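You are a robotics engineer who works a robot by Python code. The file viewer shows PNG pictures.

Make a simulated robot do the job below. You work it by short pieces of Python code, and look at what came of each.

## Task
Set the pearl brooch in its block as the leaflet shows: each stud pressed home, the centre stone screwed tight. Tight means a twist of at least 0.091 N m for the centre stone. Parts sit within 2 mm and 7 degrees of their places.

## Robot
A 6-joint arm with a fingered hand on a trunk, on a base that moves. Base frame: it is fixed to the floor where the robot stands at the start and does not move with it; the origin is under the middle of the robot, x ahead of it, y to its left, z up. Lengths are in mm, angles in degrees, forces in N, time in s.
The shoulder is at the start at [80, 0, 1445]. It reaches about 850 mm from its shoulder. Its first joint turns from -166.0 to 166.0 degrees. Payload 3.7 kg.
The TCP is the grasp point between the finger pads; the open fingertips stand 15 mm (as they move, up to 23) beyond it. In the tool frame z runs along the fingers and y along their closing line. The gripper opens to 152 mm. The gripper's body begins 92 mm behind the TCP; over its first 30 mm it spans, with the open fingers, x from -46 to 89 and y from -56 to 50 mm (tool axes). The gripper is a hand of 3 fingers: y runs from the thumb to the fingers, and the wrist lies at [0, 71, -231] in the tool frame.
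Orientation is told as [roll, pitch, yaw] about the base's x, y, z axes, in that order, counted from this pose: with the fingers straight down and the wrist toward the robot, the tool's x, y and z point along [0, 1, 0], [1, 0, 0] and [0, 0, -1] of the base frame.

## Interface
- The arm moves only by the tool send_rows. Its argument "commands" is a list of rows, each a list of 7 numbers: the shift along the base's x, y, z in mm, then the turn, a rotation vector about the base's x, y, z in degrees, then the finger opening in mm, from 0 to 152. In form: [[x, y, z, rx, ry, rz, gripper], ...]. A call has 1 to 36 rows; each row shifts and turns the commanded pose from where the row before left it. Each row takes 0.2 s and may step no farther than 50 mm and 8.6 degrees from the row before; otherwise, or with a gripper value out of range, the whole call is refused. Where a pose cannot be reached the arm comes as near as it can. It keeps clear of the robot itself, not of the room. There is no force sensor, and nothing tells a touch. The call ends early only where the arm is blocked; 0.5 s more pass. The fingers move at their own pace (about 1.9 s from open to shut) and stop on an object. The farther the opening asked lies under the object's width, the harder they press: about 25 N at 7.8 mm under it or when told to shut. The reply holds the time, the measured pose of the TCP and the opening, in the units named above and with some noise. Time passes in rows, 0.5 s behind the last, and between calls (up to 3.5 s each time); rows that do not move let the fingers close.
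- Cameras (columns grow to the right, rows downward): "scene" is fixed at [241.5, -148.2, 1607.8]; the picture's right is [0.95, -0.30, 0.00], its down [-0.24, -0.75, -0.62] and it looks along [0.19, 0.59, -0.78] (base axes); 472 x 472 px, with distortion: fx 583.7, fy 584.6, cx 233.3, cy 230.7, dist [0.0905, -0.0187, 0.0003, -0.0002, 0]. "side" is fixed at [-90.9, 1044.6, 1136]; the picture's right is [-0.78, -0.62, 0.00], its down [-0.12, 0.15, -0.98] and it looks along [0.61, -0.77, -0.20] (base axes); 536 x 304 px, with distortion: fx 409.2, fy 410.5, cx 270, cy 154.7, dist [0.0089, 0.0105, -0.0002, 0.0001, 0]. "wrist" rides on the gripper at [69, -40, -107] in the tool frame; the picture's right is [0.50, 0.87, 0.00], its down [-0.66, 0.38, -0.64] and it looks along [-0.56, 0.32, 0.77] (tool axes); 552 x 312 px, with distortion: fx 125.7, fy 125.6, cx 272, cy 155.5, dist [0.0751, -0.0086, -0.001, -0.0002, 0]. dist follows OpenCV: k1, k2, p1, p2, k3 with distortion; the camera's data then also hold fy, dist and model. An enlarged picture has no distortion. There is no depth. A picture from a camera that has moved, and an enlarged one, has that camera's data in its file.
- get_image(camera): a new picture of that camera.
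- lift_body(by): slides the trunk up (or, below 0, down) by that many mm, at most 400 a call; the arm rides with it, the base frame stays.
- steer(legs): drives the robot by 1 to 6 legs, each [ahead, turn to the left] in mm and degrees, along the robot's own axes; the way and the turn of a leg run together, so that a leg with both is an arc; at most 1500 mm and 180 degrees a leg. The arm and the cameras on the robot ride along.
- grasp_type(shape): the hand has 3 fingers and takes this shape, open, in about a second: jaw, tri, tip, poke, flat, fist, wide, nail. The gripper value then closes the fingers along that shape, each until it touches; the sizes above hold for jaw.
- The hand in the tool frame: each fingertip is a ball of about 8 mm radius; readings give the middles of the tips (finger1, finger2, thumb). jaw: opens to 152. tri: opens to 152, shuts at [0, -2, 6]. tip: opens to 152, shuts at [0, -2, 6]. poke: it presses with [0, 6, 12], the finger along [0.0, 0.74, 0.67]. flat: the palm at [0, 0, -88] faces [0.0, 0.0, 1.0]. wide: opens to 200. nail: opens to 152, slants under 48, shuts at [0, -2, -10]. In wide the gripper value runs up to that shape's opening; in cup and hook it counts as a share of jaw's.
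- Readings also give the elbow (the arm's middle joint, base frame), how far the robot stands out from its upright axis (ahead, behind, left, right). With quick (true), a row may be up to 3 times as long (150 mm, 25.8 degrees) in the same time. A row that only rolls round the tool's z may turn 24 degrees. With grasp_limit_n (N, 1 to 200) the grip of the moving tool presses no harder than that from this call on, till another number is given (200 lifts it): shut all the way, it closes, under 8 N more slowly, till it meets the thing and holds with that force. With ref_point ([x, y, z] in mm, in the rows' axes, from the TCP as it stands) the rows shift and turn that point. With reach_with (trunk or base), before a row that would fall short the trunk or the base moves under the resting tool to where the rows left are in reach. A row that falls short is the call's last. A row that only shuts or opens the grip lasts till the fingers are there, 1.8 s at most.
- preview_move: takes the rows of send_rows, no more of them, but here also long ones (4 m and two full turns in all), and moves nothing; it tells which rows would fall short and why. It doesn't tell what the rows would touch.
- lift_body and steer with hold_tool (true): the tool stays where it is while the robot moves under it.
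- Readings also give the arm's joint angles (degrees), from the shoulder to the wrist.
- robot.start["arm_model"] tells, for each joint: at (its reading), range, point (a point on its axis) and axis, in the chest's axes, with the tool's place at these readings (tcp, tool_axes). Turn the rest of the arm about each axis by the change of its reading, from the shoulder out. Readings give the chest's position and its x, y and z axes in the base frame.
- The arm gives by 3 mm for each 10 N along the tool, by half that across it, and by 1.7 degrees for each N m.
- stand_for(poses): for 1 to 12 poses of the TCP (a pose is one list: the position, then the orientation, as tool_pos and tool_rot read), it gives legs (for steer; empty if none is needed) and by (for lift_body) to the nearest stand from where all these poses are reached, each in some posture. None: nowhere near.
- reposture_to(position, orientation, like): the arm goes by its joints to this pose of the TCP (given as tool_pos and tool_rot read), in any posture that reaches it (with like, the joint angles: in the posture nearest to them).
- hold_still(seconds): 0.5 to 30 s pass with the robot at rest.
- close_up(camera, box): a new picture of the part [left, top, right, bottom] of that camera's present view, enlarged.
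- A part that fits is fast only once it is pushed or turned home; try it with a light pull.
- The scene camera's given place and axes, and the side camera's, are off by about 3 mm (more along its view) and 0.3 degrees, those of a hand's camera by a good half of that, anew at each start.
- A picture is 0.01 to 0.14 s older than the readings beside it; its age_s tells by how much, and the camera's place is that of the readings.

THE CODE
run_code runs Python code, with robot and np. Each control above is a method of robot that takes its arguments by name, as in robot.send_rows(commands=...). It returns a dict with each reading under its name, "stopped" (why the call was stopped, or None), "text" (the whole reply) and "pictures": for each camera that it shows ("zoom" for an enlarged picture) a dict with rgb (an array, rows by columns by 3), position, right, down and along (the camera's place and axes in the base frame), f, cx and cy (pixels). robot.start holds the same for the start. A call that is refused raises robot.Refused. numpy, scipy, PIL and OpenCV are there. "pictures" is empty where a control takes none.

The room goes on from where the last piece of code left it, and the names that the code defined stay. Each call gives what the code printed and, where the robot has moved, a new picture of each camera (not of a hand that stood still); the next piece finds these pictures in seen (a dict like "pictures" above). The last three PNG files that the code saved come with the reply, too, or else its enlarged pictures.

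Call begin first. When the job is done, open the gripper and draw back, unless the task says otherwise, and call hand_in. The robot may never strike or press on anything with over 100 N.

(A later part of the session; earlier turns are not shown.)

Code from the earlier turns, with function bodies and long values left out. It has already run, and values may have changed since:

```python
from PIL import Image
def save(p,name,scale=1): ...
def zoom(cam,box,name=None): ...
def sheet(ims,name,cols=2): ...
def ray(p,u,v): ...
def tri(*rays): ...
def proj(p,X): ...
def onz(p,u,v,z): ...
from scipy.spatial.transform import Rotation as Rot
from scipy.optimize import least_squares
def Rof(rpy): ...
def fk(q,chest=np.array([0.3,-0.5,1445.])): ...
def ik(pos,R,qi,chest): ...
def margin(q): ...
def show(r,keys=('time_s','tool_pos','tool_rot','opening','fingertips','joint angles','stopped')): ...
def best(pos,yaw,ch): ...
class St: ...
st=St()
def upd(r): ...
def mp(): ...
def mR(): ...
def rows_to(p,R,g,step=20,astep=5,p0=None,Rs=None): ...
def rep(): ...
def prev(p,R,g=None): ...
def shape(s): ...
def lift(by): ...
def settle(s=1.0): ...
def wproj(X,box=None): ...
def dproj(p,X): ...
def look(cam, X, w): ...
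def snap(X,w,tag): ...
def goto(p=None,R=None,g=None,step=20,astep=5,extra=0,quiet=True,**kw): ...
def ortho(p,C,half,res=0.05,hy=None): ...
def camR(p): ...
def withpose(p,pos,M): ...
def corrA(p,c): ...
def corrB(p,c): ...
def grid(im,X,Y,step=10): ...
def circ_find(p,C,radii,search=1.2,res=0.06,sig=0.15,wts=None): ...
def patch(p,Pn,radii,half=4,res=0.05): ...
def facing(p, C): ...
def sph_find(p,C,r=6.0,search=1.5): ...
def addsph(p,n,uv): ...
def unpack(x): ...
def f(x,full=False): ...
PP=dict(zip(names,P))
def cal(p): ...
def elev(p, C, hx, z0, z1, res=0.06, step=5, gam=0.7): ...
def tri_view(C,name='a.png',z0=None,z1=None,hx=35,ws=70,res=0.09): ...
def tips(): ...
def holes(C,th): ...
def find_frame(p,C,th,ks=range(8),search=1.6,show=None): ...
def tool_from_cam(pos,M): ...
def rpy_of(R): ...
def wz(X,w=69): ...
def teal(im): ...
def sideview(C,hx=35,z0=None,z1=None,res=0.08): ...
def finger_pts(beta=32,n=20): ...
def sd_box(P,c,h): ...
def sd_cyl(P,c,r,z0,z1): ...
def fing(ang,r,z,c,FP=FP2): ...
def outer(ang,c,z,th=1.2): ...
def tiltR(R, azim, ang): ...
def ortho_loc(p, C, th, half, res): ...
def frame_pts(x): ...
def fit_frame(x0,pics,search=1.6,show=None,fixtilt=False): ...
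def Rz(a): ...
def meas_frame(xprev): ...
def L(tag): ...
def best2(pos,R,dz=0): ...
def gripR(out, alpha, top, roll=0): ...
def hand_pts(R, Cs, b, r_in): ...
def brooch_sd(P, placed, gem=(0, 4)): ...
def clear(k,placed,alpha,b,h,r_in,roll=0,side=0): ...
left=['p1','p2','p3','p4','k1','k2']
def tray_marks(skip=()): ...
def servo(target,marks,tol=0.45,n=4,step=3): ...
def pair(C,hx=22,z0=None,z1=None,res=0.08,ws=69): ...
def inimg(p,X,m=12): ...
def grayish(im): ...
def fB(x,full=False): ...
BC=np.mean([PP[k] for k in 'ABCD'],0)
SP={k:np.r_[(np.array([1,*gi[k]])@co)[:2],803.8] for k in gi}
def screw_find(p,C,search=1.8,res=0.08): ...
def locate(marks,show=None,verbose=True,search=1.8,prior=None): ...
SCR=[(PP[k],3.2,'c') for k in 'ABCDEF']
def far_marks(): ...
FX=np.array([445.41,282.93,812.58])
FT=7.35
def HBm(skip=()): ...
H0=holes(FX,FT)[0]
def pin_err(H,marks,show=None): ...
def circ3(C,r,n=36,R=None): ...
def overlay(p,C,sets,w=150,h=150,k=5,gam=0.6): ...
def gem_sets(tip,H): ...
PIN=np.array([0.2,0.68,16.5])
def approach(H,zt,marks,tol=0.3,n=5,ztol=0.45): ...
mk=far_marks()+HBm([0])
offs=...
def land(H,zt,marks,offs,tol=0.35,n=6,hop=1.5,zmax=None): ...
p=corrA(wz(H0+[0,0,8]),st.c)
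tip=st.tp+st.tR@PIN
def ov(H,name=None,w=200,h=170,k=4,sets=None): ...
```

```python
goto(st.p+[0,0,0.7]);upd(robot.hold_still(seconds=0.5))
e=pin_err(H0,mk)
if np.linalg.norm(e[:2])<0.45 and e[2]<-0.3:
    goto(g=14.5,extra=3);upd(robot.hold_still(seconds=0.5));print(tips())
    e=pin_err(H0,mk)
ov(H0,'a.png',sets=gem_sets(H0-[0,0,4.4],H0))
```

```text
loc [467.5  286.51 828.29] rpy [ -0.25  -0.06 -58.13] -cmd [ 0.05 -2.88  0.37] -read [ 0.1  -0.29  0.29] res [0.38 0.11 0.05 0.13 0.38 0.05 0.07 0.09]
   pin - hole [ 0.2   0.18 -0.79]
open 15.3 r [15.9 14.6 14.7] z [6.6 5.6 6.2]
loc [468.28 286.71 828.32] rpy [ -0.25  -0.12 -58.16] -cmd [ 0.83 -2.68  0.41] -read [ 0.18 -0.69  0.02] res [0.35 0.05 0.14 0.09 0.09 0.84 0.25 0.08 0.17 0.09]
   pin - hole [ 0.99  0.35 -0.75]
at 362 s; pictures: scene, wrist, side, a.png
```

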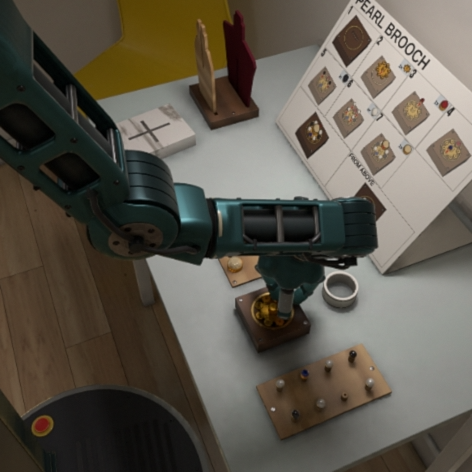

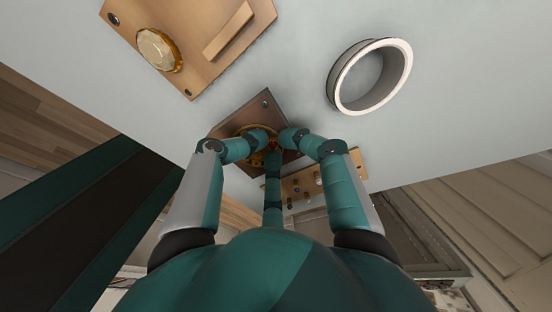

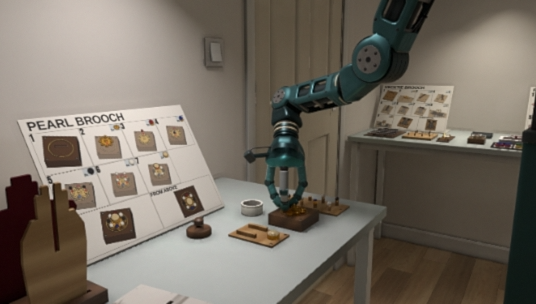

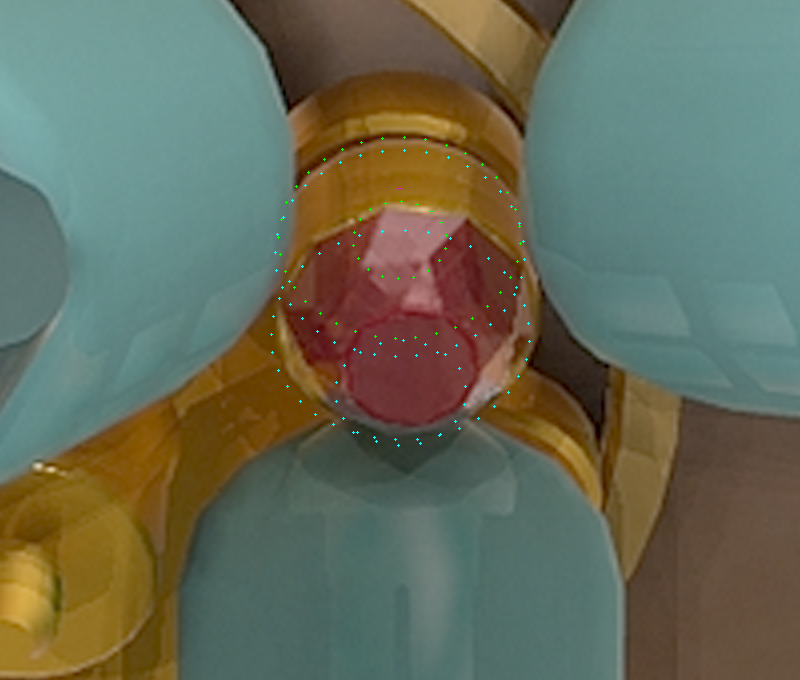

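```python
goto(st.p+[0,0,1.5]);goto(g=18.5);goto(st.p+[0,0,22],step=3)
goto([447,300,858],[0,0,-115],g=60);upd(robot.hold_still(seconds=0.5))
tp,R,c=locate(far_marks()+HBm([0]))
zc=cal(look('scene',FX,50));print(find_frame(zc,FX,FT,ks=range(1,8),search=0.9))
zs=cal(look('side',H0,30));zw=corrA(wz(H0),c)
S_=gem_sets(H0-[0,0,4.4],H0)
sheet([overlay(p,H0+[0,0,5],S_,w=w,h=w,k=600//w) for p,w in((zs,150),(zc,150),(zw,100))],'a.png',3)
Image.fromarray(elev(zs,H0,12,805,830,0.04,step=2)).save('b.png')
```

```text
loc [446.44 297.62 857.88] rpy [  -0.28    0.1  -115.  ] -cmd [-0.56 -2.38 -0.12] -read [-0.76 -0.88 -0.82] res [0.21 0.15 0.17 0.15 0.15 0.05 0.03 0.06 0.17 0.14 0.18 0.19 0.1  0.04 0.05 0.12]
(array([445.41, 282.9 , 812.58]), np.float64(7.341879316884267), array([0.07, 0.08, 0.08, 0.04, 0.16, 0.02, 0.05]))
at 368 s; pictures: scene, wrist, side, a.png, b.png
```

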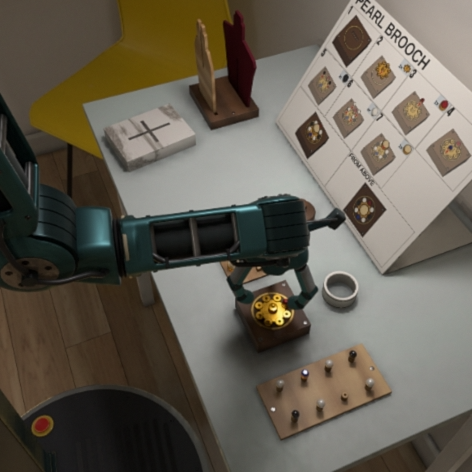

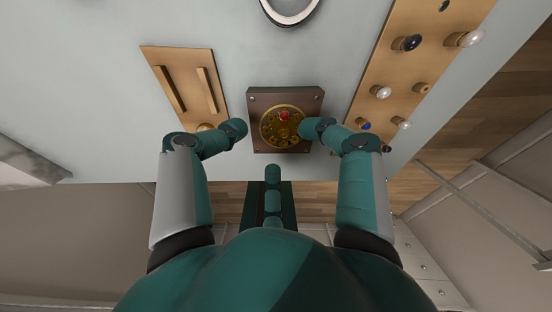

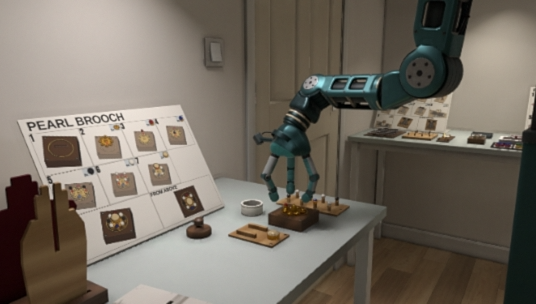

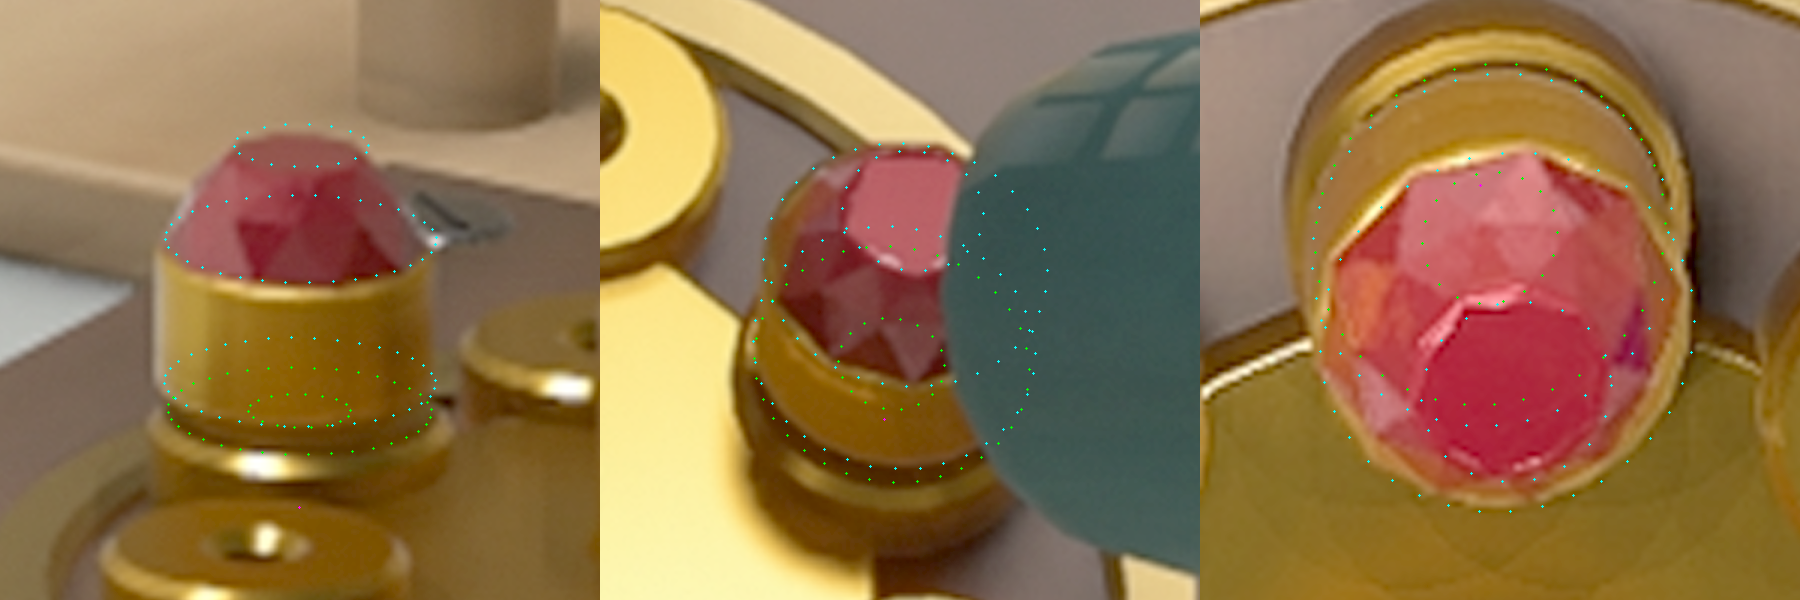

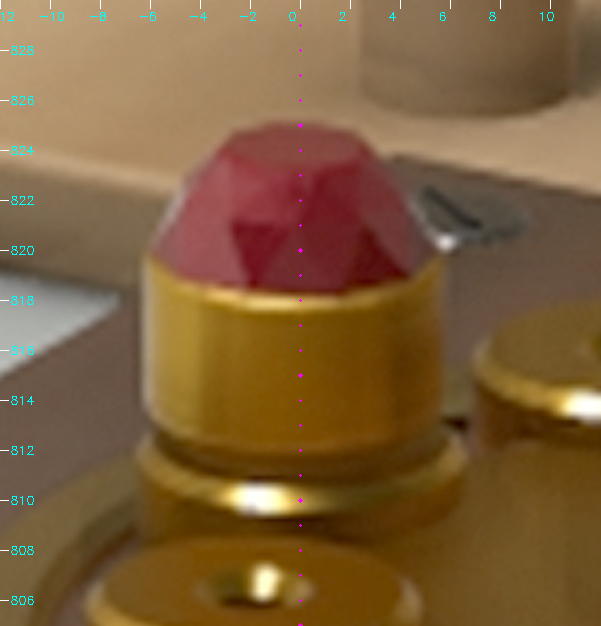

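```python
zs_red0=zs
goto([447,300,880]);shape('poke');upd(robot.hold_still(seconds=1));print(st.r['text'])
goto([447,300,860],[0,0,-145],g=st.r['opening']);upd(robot.hold_still(seconds=1));print(st.r['fingertips'],st.r['opening'])
tp,R,c=locate(far_marks()+HBm([0]))
Image.fromarray(sideview(tp,70,835,940,0.15)).save('a.png')
```

```text
time_s: 371.8
tool_pos: [447.1, 294.8, 880.7]
tool_rot: [-0.2, 0.0, -115.0]
opening: 0.1
shape: poke
fingertips: [[17.8, 10.1, -33.9], [-17.1, 10.1, -34.7], [0.1, 0.0, 6.1]]
joint angles: [5.3, -1.8, 0.0, 94.9, 38.3, -81.0, 106.3]
elbow: [157.3, 264.0, 1130.2]
trunk travel left (down, up): [-834.0, 6.0]
robot x, y, heading: [53.2, 264.4, -1.6]
stands out: [503.0, 268.0, 304.0, 304.0]
chest position: [51.9, 266.7, 1473.9]
chest axes: [[0.9997, -0.0252, 0.0], [0.0252, 0.9997, 0.0], [0.0, 0.0, 1.0]]
[[17.8, 10.1, -33.9], [-17.1, 10.1, -34.7], [0.1, 0.0, 6.1]] 0.1
loc [446.9  297.71 860.65] rpy [  -0.45    0.03 -144.9 ] -cmd [-0.1  -2.29  0.65] -read [ 0.5   0.21 -0.95] res [0.36 0.19 0.52 0.69 0.15 0.11 0.03 0.05 0.06 0.11 0.07 0.05 0.16 0.12 0.02]
at 374 s; pictures: scene, wrist, side, a.png
```

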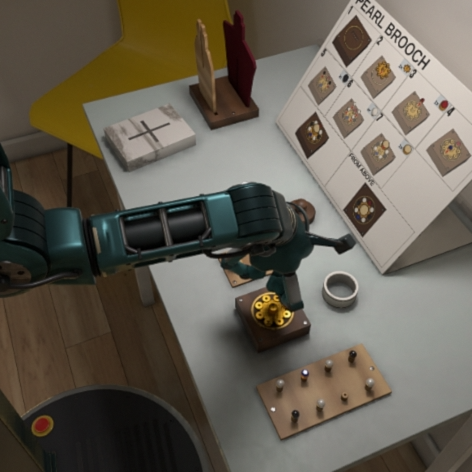

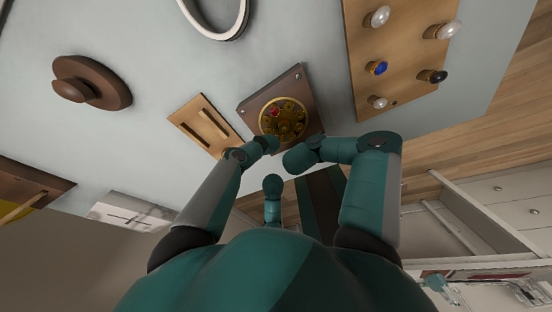

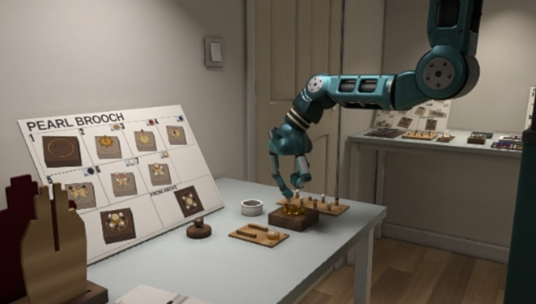

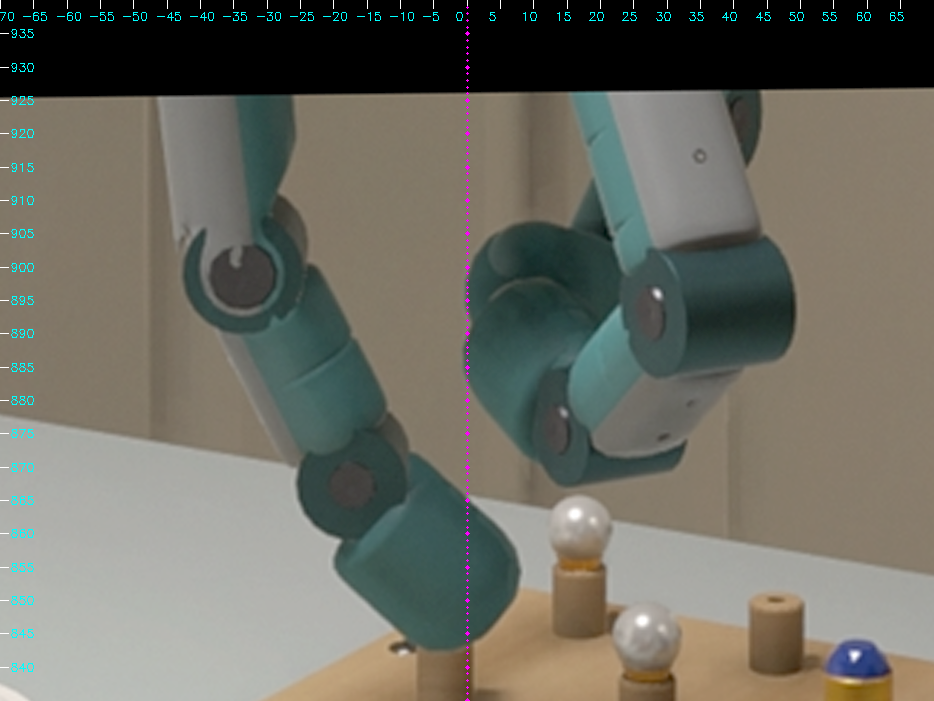

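```python
POKE=np.array([0.2,-2.8,16.5])
def over(Ptop,gap,marks,n=2):
    # thumb's lowest point over Ptop
    for it in range(n):
        tp,R,c=locate(marks);d=Ptop+[0,0,gap]-(tp+R@POKE)
        if np.abs(d).max()<0.6: break
        goto(st.p+d,step=4);upd(robot.hold_still(seconds=0.5))
top=H0+[0,0,11.7]
mk=far_marks()+HBm([0])
goto(st.p+top+[0,0,12]-(st.tp+st.tR@POKE),step=8);upd(robot.hold_still(seconds=0.5))
over(top,2,mk)
ims=[];pc=st.p.copy()
for dz in (0,4,7,10):
    goto(pc-[0,0,dz],step=1);upd(robot.hold_still(seconds=0.5))
    print(dz,'read-cmd',mp()-st.p,st.r['fingertips'][2])
    ims.append(elev(cal(look('side',H0,30)),H0,14,808,836,0.06,step=2))
goto(pc+[0,0,3],step=2);upd(robot.hold_still(seconds=0.5))
ims.append(elev(cal(look('side',H0,30)),H0,14,808,836,0.06,step=2))
ims.append(elev(zs_red0,H0,14,808,836,0.06,step=2))
sheet(ims,'a.png',3)
```

```text
loc [465.69 283.53 852.09] rpy [  -0.47    0.09 -144.89] -cmd [ 0.16 -3.02 -0.04] -read [-0.51 -0.27  0.09] res [0.22 0.24 0.15 1.13 0.17 0.13 0.06 0.05 0.02 0.17 0.11 0.16]
loc [465.32 283.79 842.46] rpy [  -0.39   -0.03 -144.79] -cmd [ 0.05 -3.47 -0.36] -read [-0.08  0.69 -0.04] res [0.07 0.11 0.06 0.88 0.04 0.13 0.13 0.04 0.07 0.31 0.15 0.2 ]
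0 read-cmd [ 0.03 -4.16 -0.41] [0.1, 0.0, 6.1]
4 read-cmd [ 0.03 -2.66 -0.51] [-0.5, 0.6, 6.2]
7 read-cmd [-0.07 -1.06  1.19] [0.0, 0.8, 6.2]
10 read-cmd [ 0.03 -1.06  4.09] [-0.4, 1.1, 5.3]
at 385 s; pictures: scene, wrist, side, a.png
```

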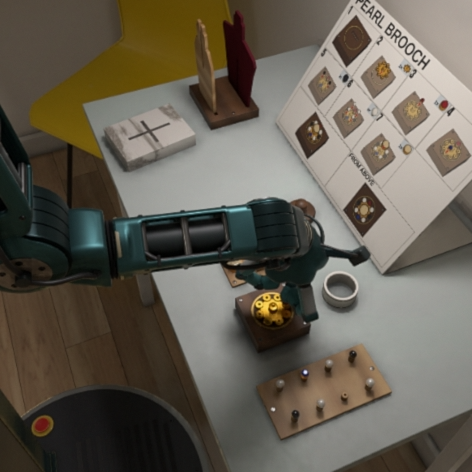

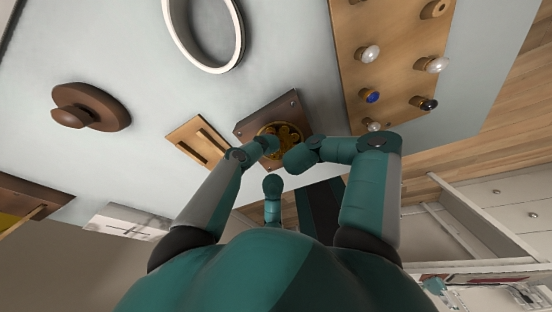

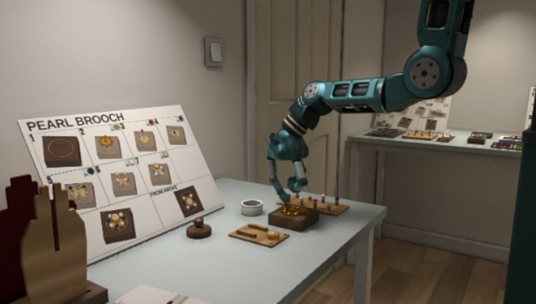

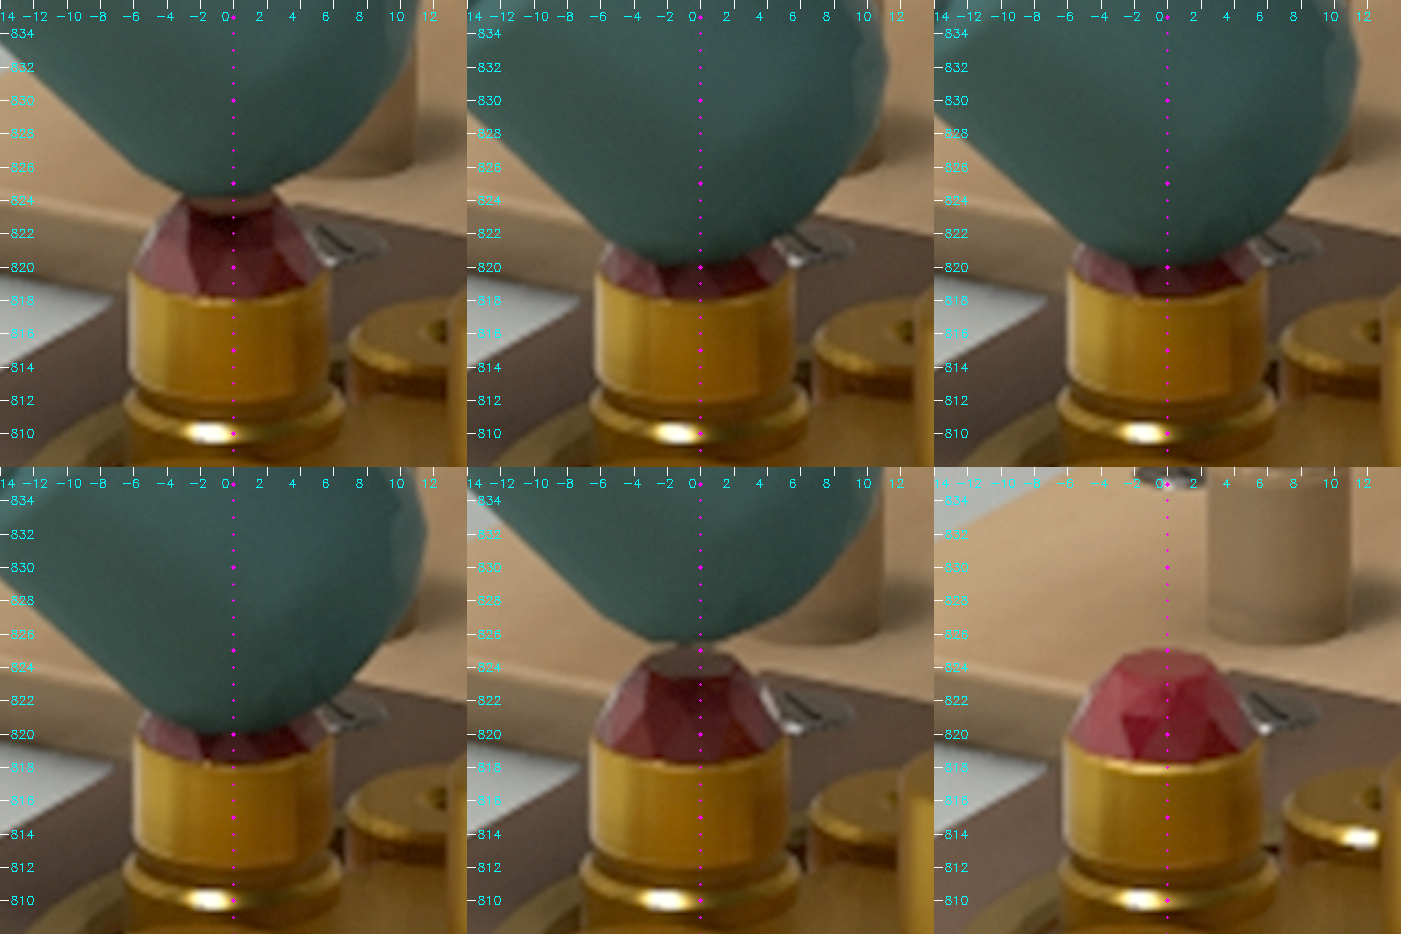

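```python
mk0=far_marks()
ims=[]
goto(pc,step=2);upd(robot.hold_still(seconds=0.5));over(top,1,mk0);pc=st.p.copy();t0_=None
for dz,dy in ((0,0),(4,0),(7,-0.8),(10,-1.8),(13,-2.8)):
    goto(pc+[0,dy,-dz],step=1);upd(robot.hold_still(seconds=0.5))
    tp,R,c=locate(mk0);print('   ',dz,'thumb - top',tp+R@POKE-top,st.r['fingertips'][2])
    a=elev(cal(look('side',H0,30)),H0,14,808,836,0.07,step=2)
    b=overlay(cal(look('scene',H0,50)),H0+[0,0,10],[(circ3(H0+[0,0,7.7],5.85),(0,255,255))],w=200,h=200,k=2)
    ims.append(np.concatenate([a[:400,:400],b],0))
goto(pc+[0,0,-3],step=2);goto(pc+[0,0,15],step=3)
sheet(ims,'a.png',5)
```

```text
loc [465.46 283.55 841.79] rpy [  -0.43    0.12 -144.87] -cmd [ 0.19 -3.71 -1.03] -read [ 0.26 -0.15  1.29] res [0.19 0.15 0.15 0.38 0.12 0.12 0.13 0.04 0.03]
loc [465.74 284.67 841.55] rpy [  -0.35    0.07 -144.83] -cmd [ 0.52 -3.28 -1.25] -read [ 1.24  0.27 -0.95] res [0.2  0.13 0.05 0.35 0.14 0.12 0.07 0.06 0.04]
loc [465.64 284.72 841.41] rpy [  -0.32    0.03 -144.79] -cmd [ 0.41 -3.24 -1.39] -read [ 1.14  0.32 -1.09] res [0.12 0.12 0.1  0.12 0.05 0.11 0.12 0.05 0.04]
    0 thumb - top [0.22 0.43 0.63] [0.3, 0.8, 6.6]
loc [466.11 285.22 839.04] rpy [  -0.38    0.04 -144.82] -cmd [ 0.89 -2.73  0.24] -read [ 0.11  0.12 -0.16] res [0.12 0.11 0.22 0.42 0.02 0.08 0.02 0.04]
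    4 thumb - top [ 0.68  0.95 -1.74] [0.5, 1.5, 6.4]
loc [465.34 284.68 837.95] rpy [  -0.19    0.21 -144.72] -cmd [ 0.12 -2.47  2.15] -read [-0.56  0.48 -0.55] res [0.06 0.15 0.03 0.98 0.05 0.17 0.02 0.1 ]
    7 thumb - top [-0.02  0.4  -2.82] [0.2, 1.5, 6.3]
loc [465.36 284.29 838.21] rpy [  -0.32    0.39 -144.81] -cmd [ 0.14 -1.86  5.41] -read [-0.04 -0.71  0.41] res [0.18 0.1  0.1  0.67 0.05 0.09 0.07 0.16]
    10 thumb - top [ 0.03  0.07 -2.55] [-0.1, 1.1, 6.3]
loc [464.91 281.06 835.41] rpy [  -0.26    0.31 -144.87] -cmd [-0.31 -4.1   5.61] -read [-0.59  0.46  0.21] res [0.05 0.06 0.05 0.08 0.06 0.06 0.05]
    13 thumb - top [-0.43 -3.2  -5.36] [0.0, 2.0, 5.6]
at 398 s; pictures: scene, wrist, side, a.png
```

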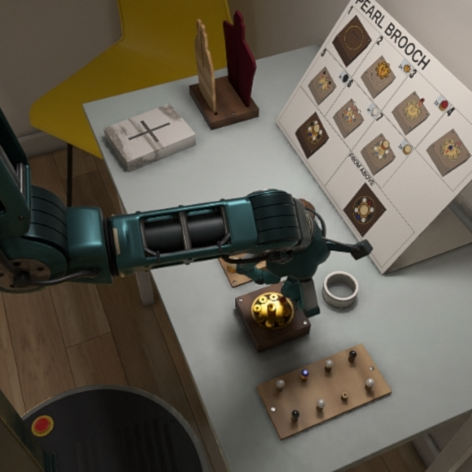

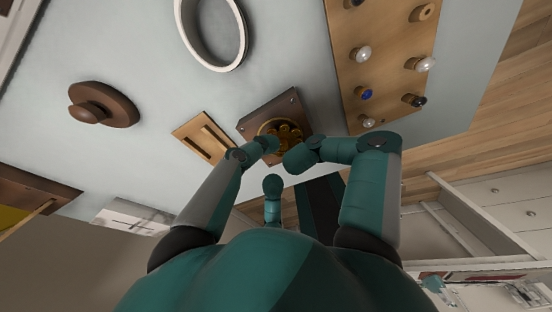

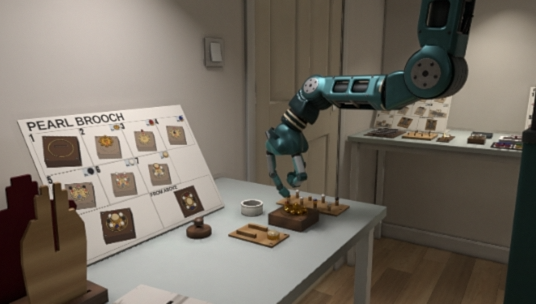

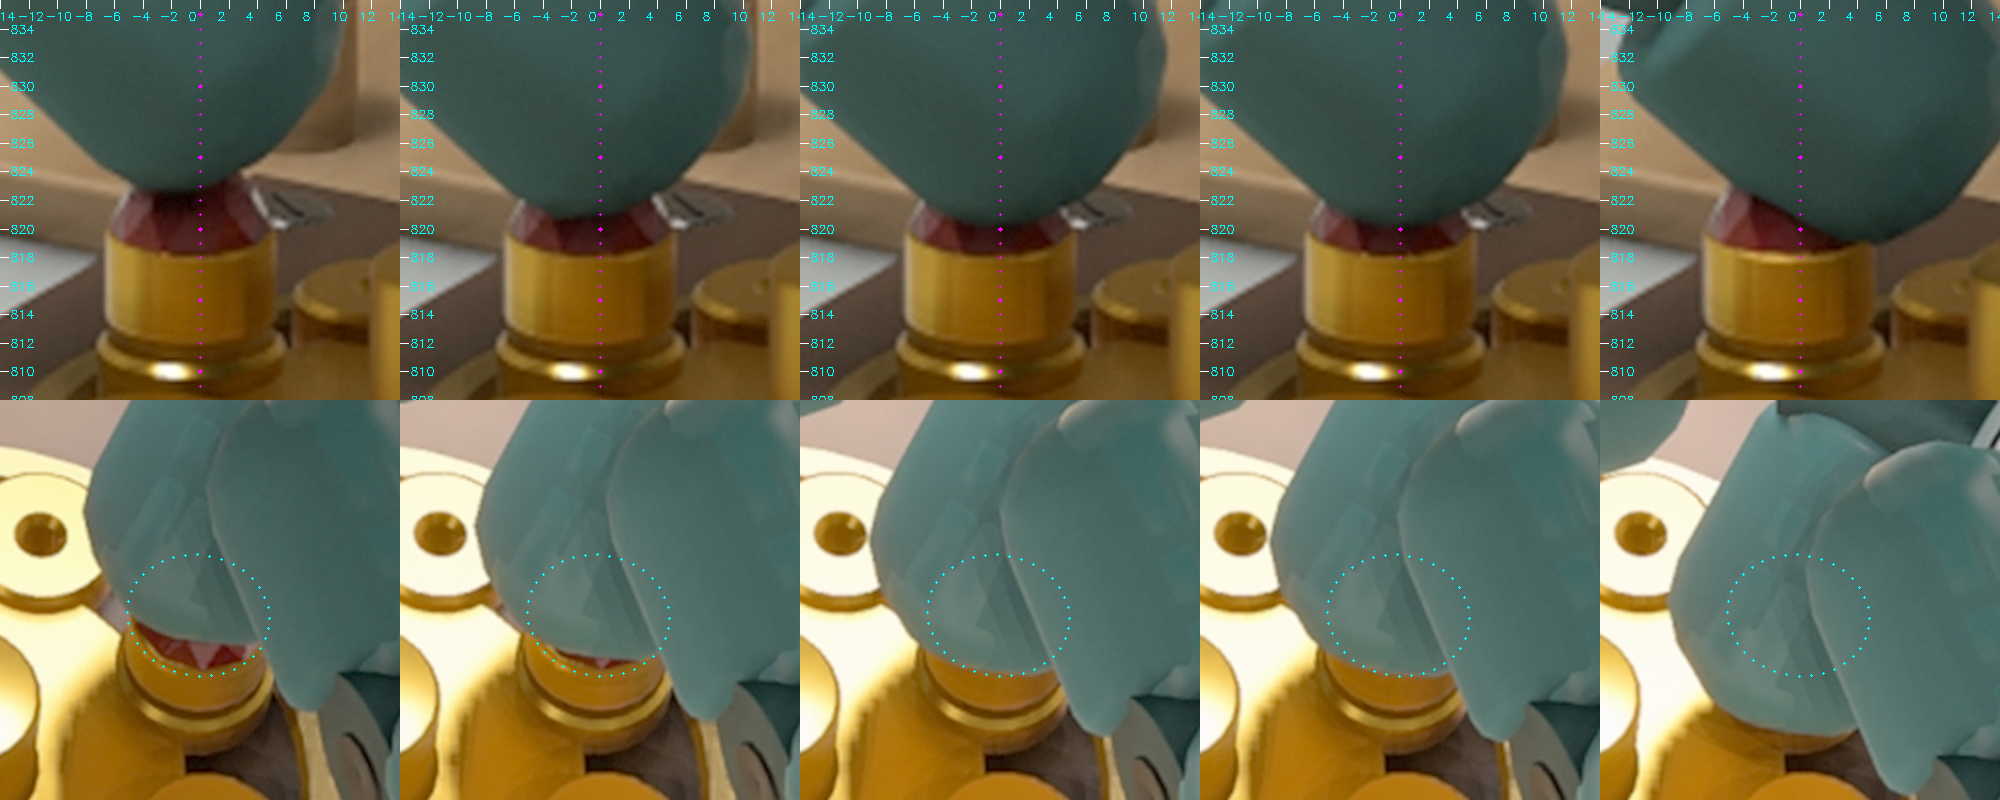

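```python
goto([447,305,880],[0,0,-115]);shape('tip');goto(g=19);upd(robot.hold_still(seconds=1.5))
placed={0:'red'}
def refit_frame(search=1.2):
    global FX,FT
    zc=cal(look('scene',FX,50));ks=[k for k in range(8) if k not in placed and teal(patch(zc,holes(FX,FT)[k],[],4,0.2))<0.05]
    C,th,e=find_frame(zc,FX,FT,ks=ks,search=search);print('frame',C,th,ks,e)
    if np.median(e)<0.2 and len(ks)>=3: FX,FT=C,th
    else: print('frame fit not used')
    return zc
goto([440,345,870]);zc=refit_frame();save(zc,'b.png',2)
def tray_marks(skip=()): return [(PP[k],3.2,'c') for k in 'GI']+SCR[:4]+[(SP[k],5.85,'s') for k in left if k not in skip]
S_=SP['blue']
goto(S_+[1,3,55],[0,0,-145]);goto(S_+[0.5,3,22],step=8);upd(robot.hold_still(seconds=0.5))
servo(S_+[0,0,22],tray_marks(),n=1)
GC=np.array([0.2,0.6,0])   # middle of the three tips in my tool frame
tgt=S_+[0,0,8.0]-st.tR@GC
goto(st.p+(tgt-st.tp),step=4);upd(robot.hold_still(seconds=0.5))
servo(tgt,tray_marks(),tol=0.5,n=5);print(tips(),tgt)
Image.fromarray(pair(S_)).save('a.png')
```

```text
frame [445.59 284.05 812.58] 10.624865304861096 [1, 2, 3, 4, 5, 6, 7] [0.48 0.13 1.04 1.82 2.35 0.47 1.82]
frame fit not used
loc [457.08 174.03 825.55] rpy [  -0.19   -0.32 -144.96] -cmd [ 0.72 -2.18 -0.25] -read [-0.32  0.23  0.05] res [0.08 0.07 0.03 0.3  0.23 0.1  0.08 0.11 0.1 ]
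loc [456.3  173.78 813.07] rpy [  -0.19   -0.32 -144.93] -cmd [ 0.79 -2.13  1.03] -read [-0.6   0.38 -0.03] res [0.03 0.04 0.25 0.07 0.06 0.05 0.01 0.07]
loc [456.3  173.76 812.  ] rpy [  -0.19   -0.3  -144.92] -cmd [ 0.85 -2.08  1.24] -read [-0.7  -0.44  0.4 ] res [0.06 0.06 0.26 0.1  0.08 0.06 0.04 0.05]
open 18.1 r [17.5 18.4 18.5] z [6.5 5.6 6.9] [456.24 173.72 811.8 ]
at 413 s; pictures: scene, wrist, side, b.png, a.png
```

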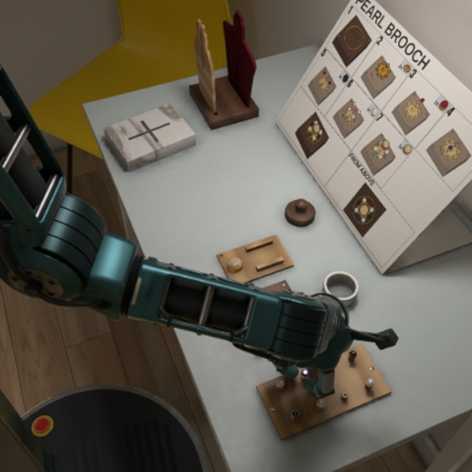

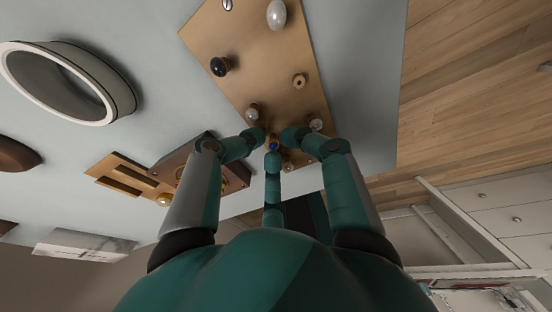

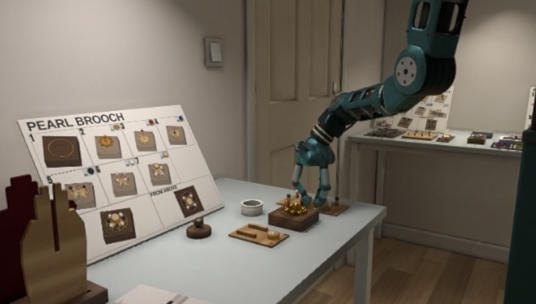

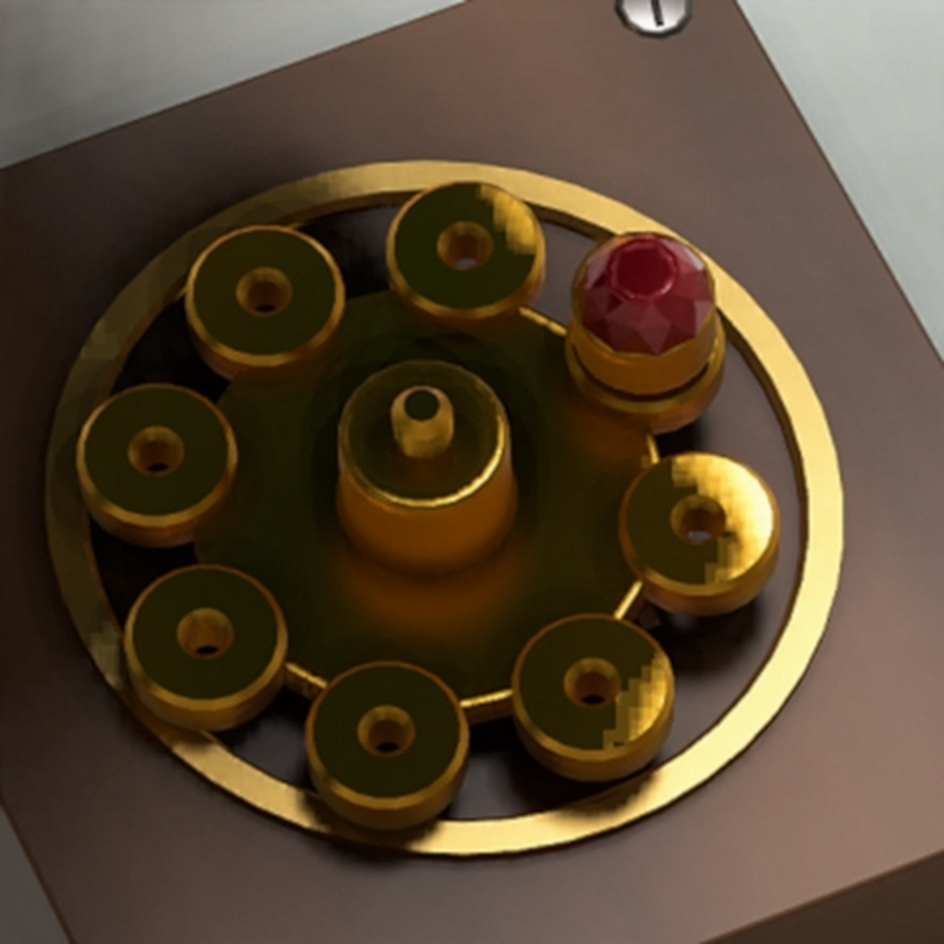

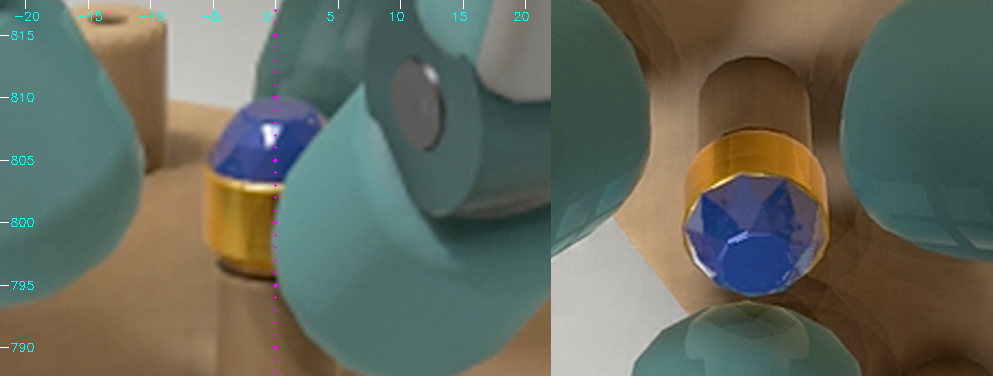

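```python
goto(st.p+[0,0,45],step=5);goto([446,290,870],[0,0,-115],g=90);goto([446,290,858]);upd(robot.hold_still(seconds=0.5))
tp,R,c=locate(far_marks())
pics=[corrA(wz(FX,80),c),cal(look('scene',FX,55)),cal(look('side',FX,40))]
sheet([grid(*ortho(p,[445,283,816],36,0.1),5) for p in pics[:2]],'a.png',2)
Image.fromarray(elev(pics[2],FX,42,795,838,0.07)).save('b.png')
```

```text
loc [448.34 286.97 857.46] rpy [  -0.21    0.01 -114.8 ] -cmd [ 2.34 -3.03 -0.54] -read [-0.16  0.17  0.06] res [0.06 0.04 0.1  0.19 0.02 0.1  0.08 0.06 0.01 0.23]
at 418 s; pictures: scene, wrist, side, a.png, b.png
```

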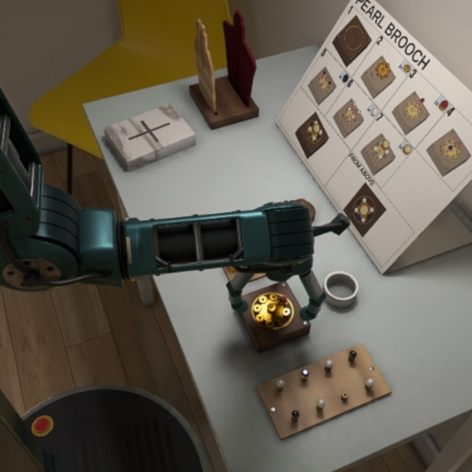

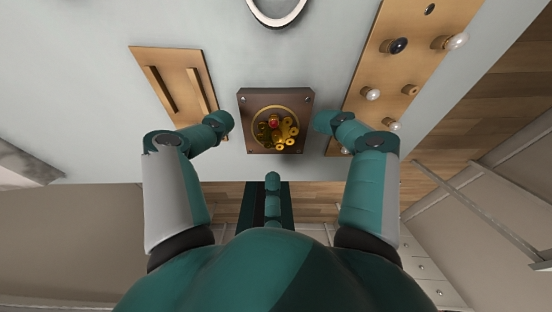

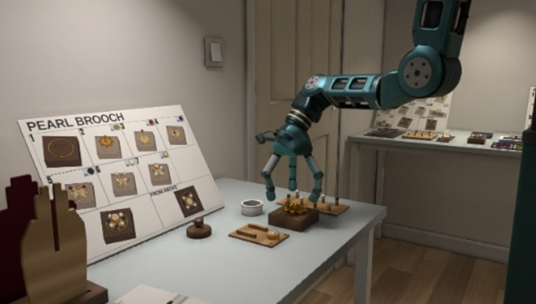

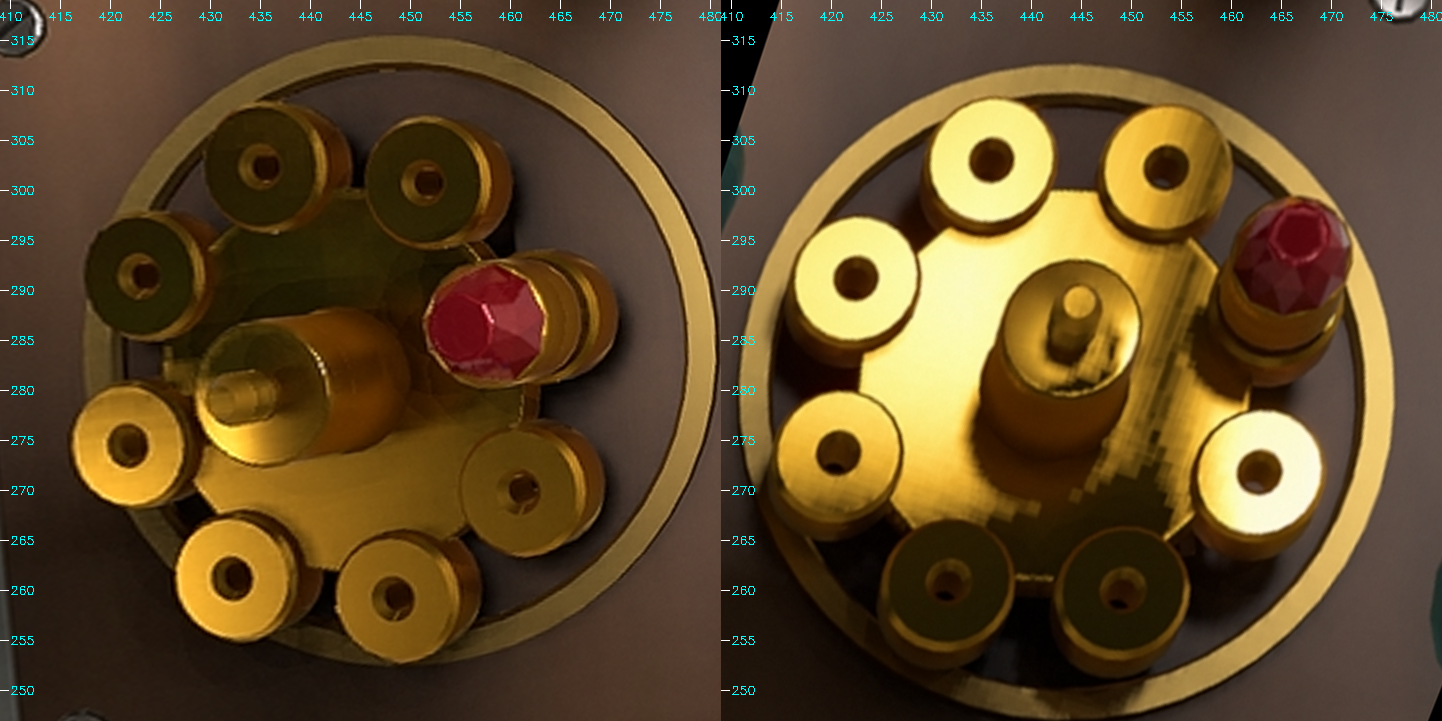

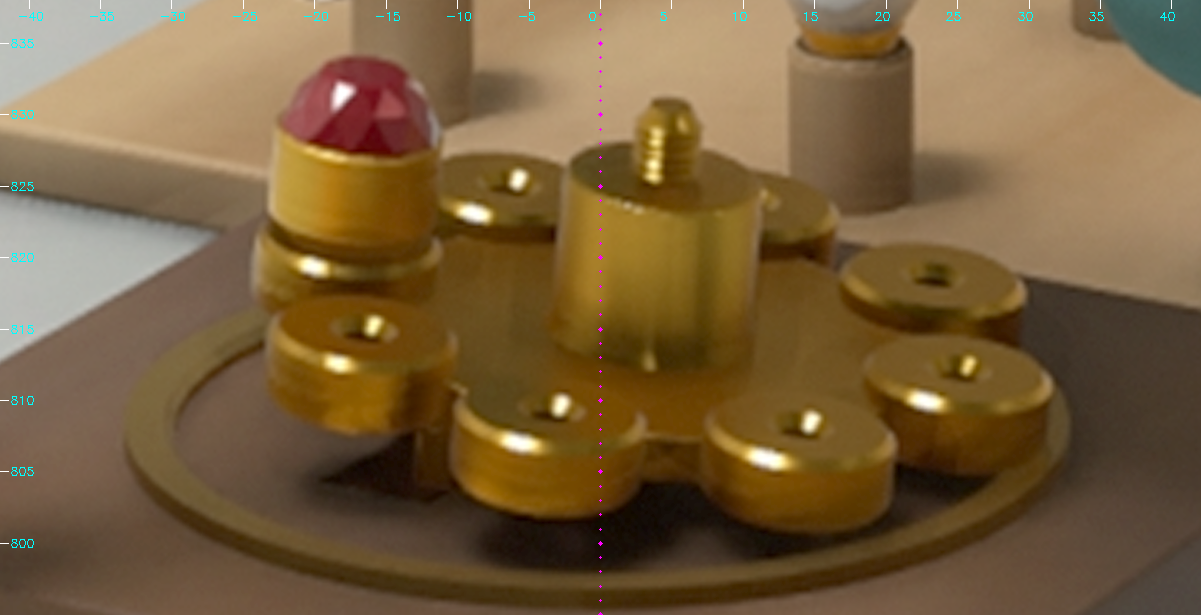

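```python
def fit_frame(x0,pics,search=1.6,show=None,fixtilt=False,skip=None):
    x=np.array(x0,float);skip=list(placed) if skip is None else skip
    for it in range(3):
        O=[];ims=[]
        for p in pics:
            for k,h in enumerate(frame_pts(x)):
                if k in skip or not inimg(p,h) or teal(patch(p,h,[],3,0.2))>0.1: continue
                Pn,s_,_=circ_find(p,h,[2.2],search if it==0 else 0.6,res=0.08);O.append((p,k,proj(p,Pn)));ims.append(patch(p,Pn,[2.2],3.4,0.06))
        def f(y):
            H=frame_pts(y);return np.r_[np.concatenate([np.cross(H[k]-ray(p,*uv)[0],ray(p,*uv)[1]) for p,k,uv in O]),y[3:5]*(10 if fixtilt else 0.01)]
        s=least_squares(f,x,loss='soft_l1',f_scale=0.12);x=s.x
    if show: sheet(ims,show,7)
    return x,np.linalg.norm(s.fun[:-2].reshape(-1,3),axis=1).round(2)
cl=[{1:(424,182),2:(261,166),3:(139,274),4:(128,445),5:(233,577),6:(392,596),7:(519,488)},{1:(445,167),2:(271,160),3:(135,278),4:(117,453),5:(227,579),6:(402,589),7:(538,470)}]
O=[(p,k,proj(p,[445-36+u*0.1,283+36-v*0.1,816])) for p,d in zip(pics,cl) for k,(u,v) in d.items()]
s=least_squares(lambda y:np.concatenate([np.cross(frame_pts(y)[k]-ray(p,*uv)[0],ray(p,*uv)[1]) for p,k,uv in O]),[442,281,816,0,-7,17]);print(s.x)
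x,e=fit_frame(s.x,pics[:2],search=0.6,show='a.png');print(x,e)
def bar_local(x):
    Rf=Rot.from_rotvec(np.radians([x[3],x[4],0])).as_matrix()@Rz(x[5])
    P=np.array([[8+a,b,-10.6] for a in(-3.5,3.5) for b in(-15.5,15.5)])@Rf.T+x[:3]
    return (P-[BC[0],BC[1],807.3])@Rz(5.55)
print(bar_local(x));print(frame_pts(x)[:,2])
```

```text
[442.34 281.02 817.04   1.36  -5.58  17.1 ]
[442.34 280.9  817.17   1.34  -5.58  17.08] [0.16 0.14 0.06 0.06 0.12 0.11 0.06 0.08 0.05 0.08 0.06 0.24 0.21 0.18]
[[  5.52 -16.46  -0.13]
 [ -0.67  13.92  -0.32]
 [ 12.34 -15.06   0.57]
 [  6.16  15.31   0.38]]
[819.42 818.66 817.03 815.48 814.92 815.68 817.31 818.86]
at 418 s; pictures: a.png
```

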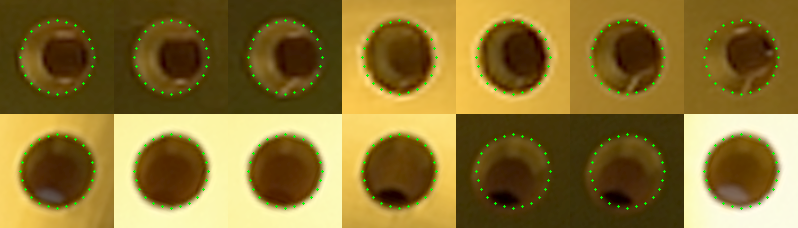

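```python
Rg=Rof([0,0,-125.5]);rel2=np.array([-2.3,1.7,0])
G=np.r_[(x[:3]-Rg@rel2)[:2],824.9]
goto(st.p+[G[0]-st.tp[0],G[1]-st.tp[1],0],Rg,g=64);upd(robot.hold_still(seconds=2))
goto(st.p+[0,0,-24],step=5);upd(robot.hold_still(seconds=0.5))
servo(G+[0,0,8],far_marks(),n=1)
goto(st.p+G+[0,0,1]-st.tp,step=2);upd(robot.hold_still(seconds=0.5))
servo(G,far_marks(),tol=0.6,n=4)
def frame_now(x,search=1.5,show='b.png'):
    tp,R,c=locate(far_marks())
    pics=[corrA(wz(x[:3],80),c),cal(look('scene',x[:3],55))]
    x,e=fit_frame(x,pics,search=search,show=show);print('frame',x,e);print('bar',bar_local(x).round(2).tolist());return x
goto(g=0,grasp_limit_n=5);upd(robot.hold_still(seconds=1));print(tips())
x=frame_now(x)
zs,zc,zw=tri_view(x[:3],'a.png',hx=48,z0=795,z1=840,ws=90,res=0.1)
```

```text
loc [442.52 280.72 834.06] rpy [  -0.35    0.02 -125.42] -cmd [-0.35 -3.25  0.06] -read [ 0.32  0.92 -1.24] res [0.12 0.11 0.   0.11 1.06 0.58 0.14 0.03 0.26]
loc [445.59 280.77 826.  ] rpy [  -0.32    0.04 -125.43] -cmd [ 0.03 -3.43  0.16] -read [0.79 0.97 0.2 ] res [0.1  0.36 0.04 0.12 0.62 0.61 0.23 0.04 0.14]
loc [445.86 280.79 824.97] rpy [  -0.2     0.11 -125.53] -cmd [ 0.69 -3.58  0.23] -read [0.66 0.49 0.07] res [0.28 0.07 0.08 0.31 0.43 0.25 0.09 0.07 0.08]
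loc [444.93 281.07 824.93] rpy [  -0.25    0.11 -125.54] -cmd [ 0.42 -3.46  0.26] -read [-0.47  0.07  0.53] res [0.24 0.47 0.17 0.27 0.18 0.19 0.1  0.08 0.12]
open 45.9 r [29.  31.8 30. ] z [5.2 6.2 6. ]
loc [445.   281.03 826.08] rpy [  -0.47    0.09 -125.42] -cmd [ 0.49 -3.5   1.4 ] -read [-0.2  -0.07 -0.42] res [0.31 0.2  0.06 0.09 0.36 0.06 0.11 0.03 0.12]
frame [443.23 279.94 817.5    5.11  -4.2   18.98] [0.44 0.22 0.71 0.54 1.15 0.24 1.71 0.5  0.6  0.25]
bar [[6.65, -16.5, -0.83], [-0.63, 13.58, 1.04], [13.43, -14.9, -0.14], [6.15, 15.17, 1.73]]
at 428 s; pictures: scene, wrist, side, b.png, a.png
```

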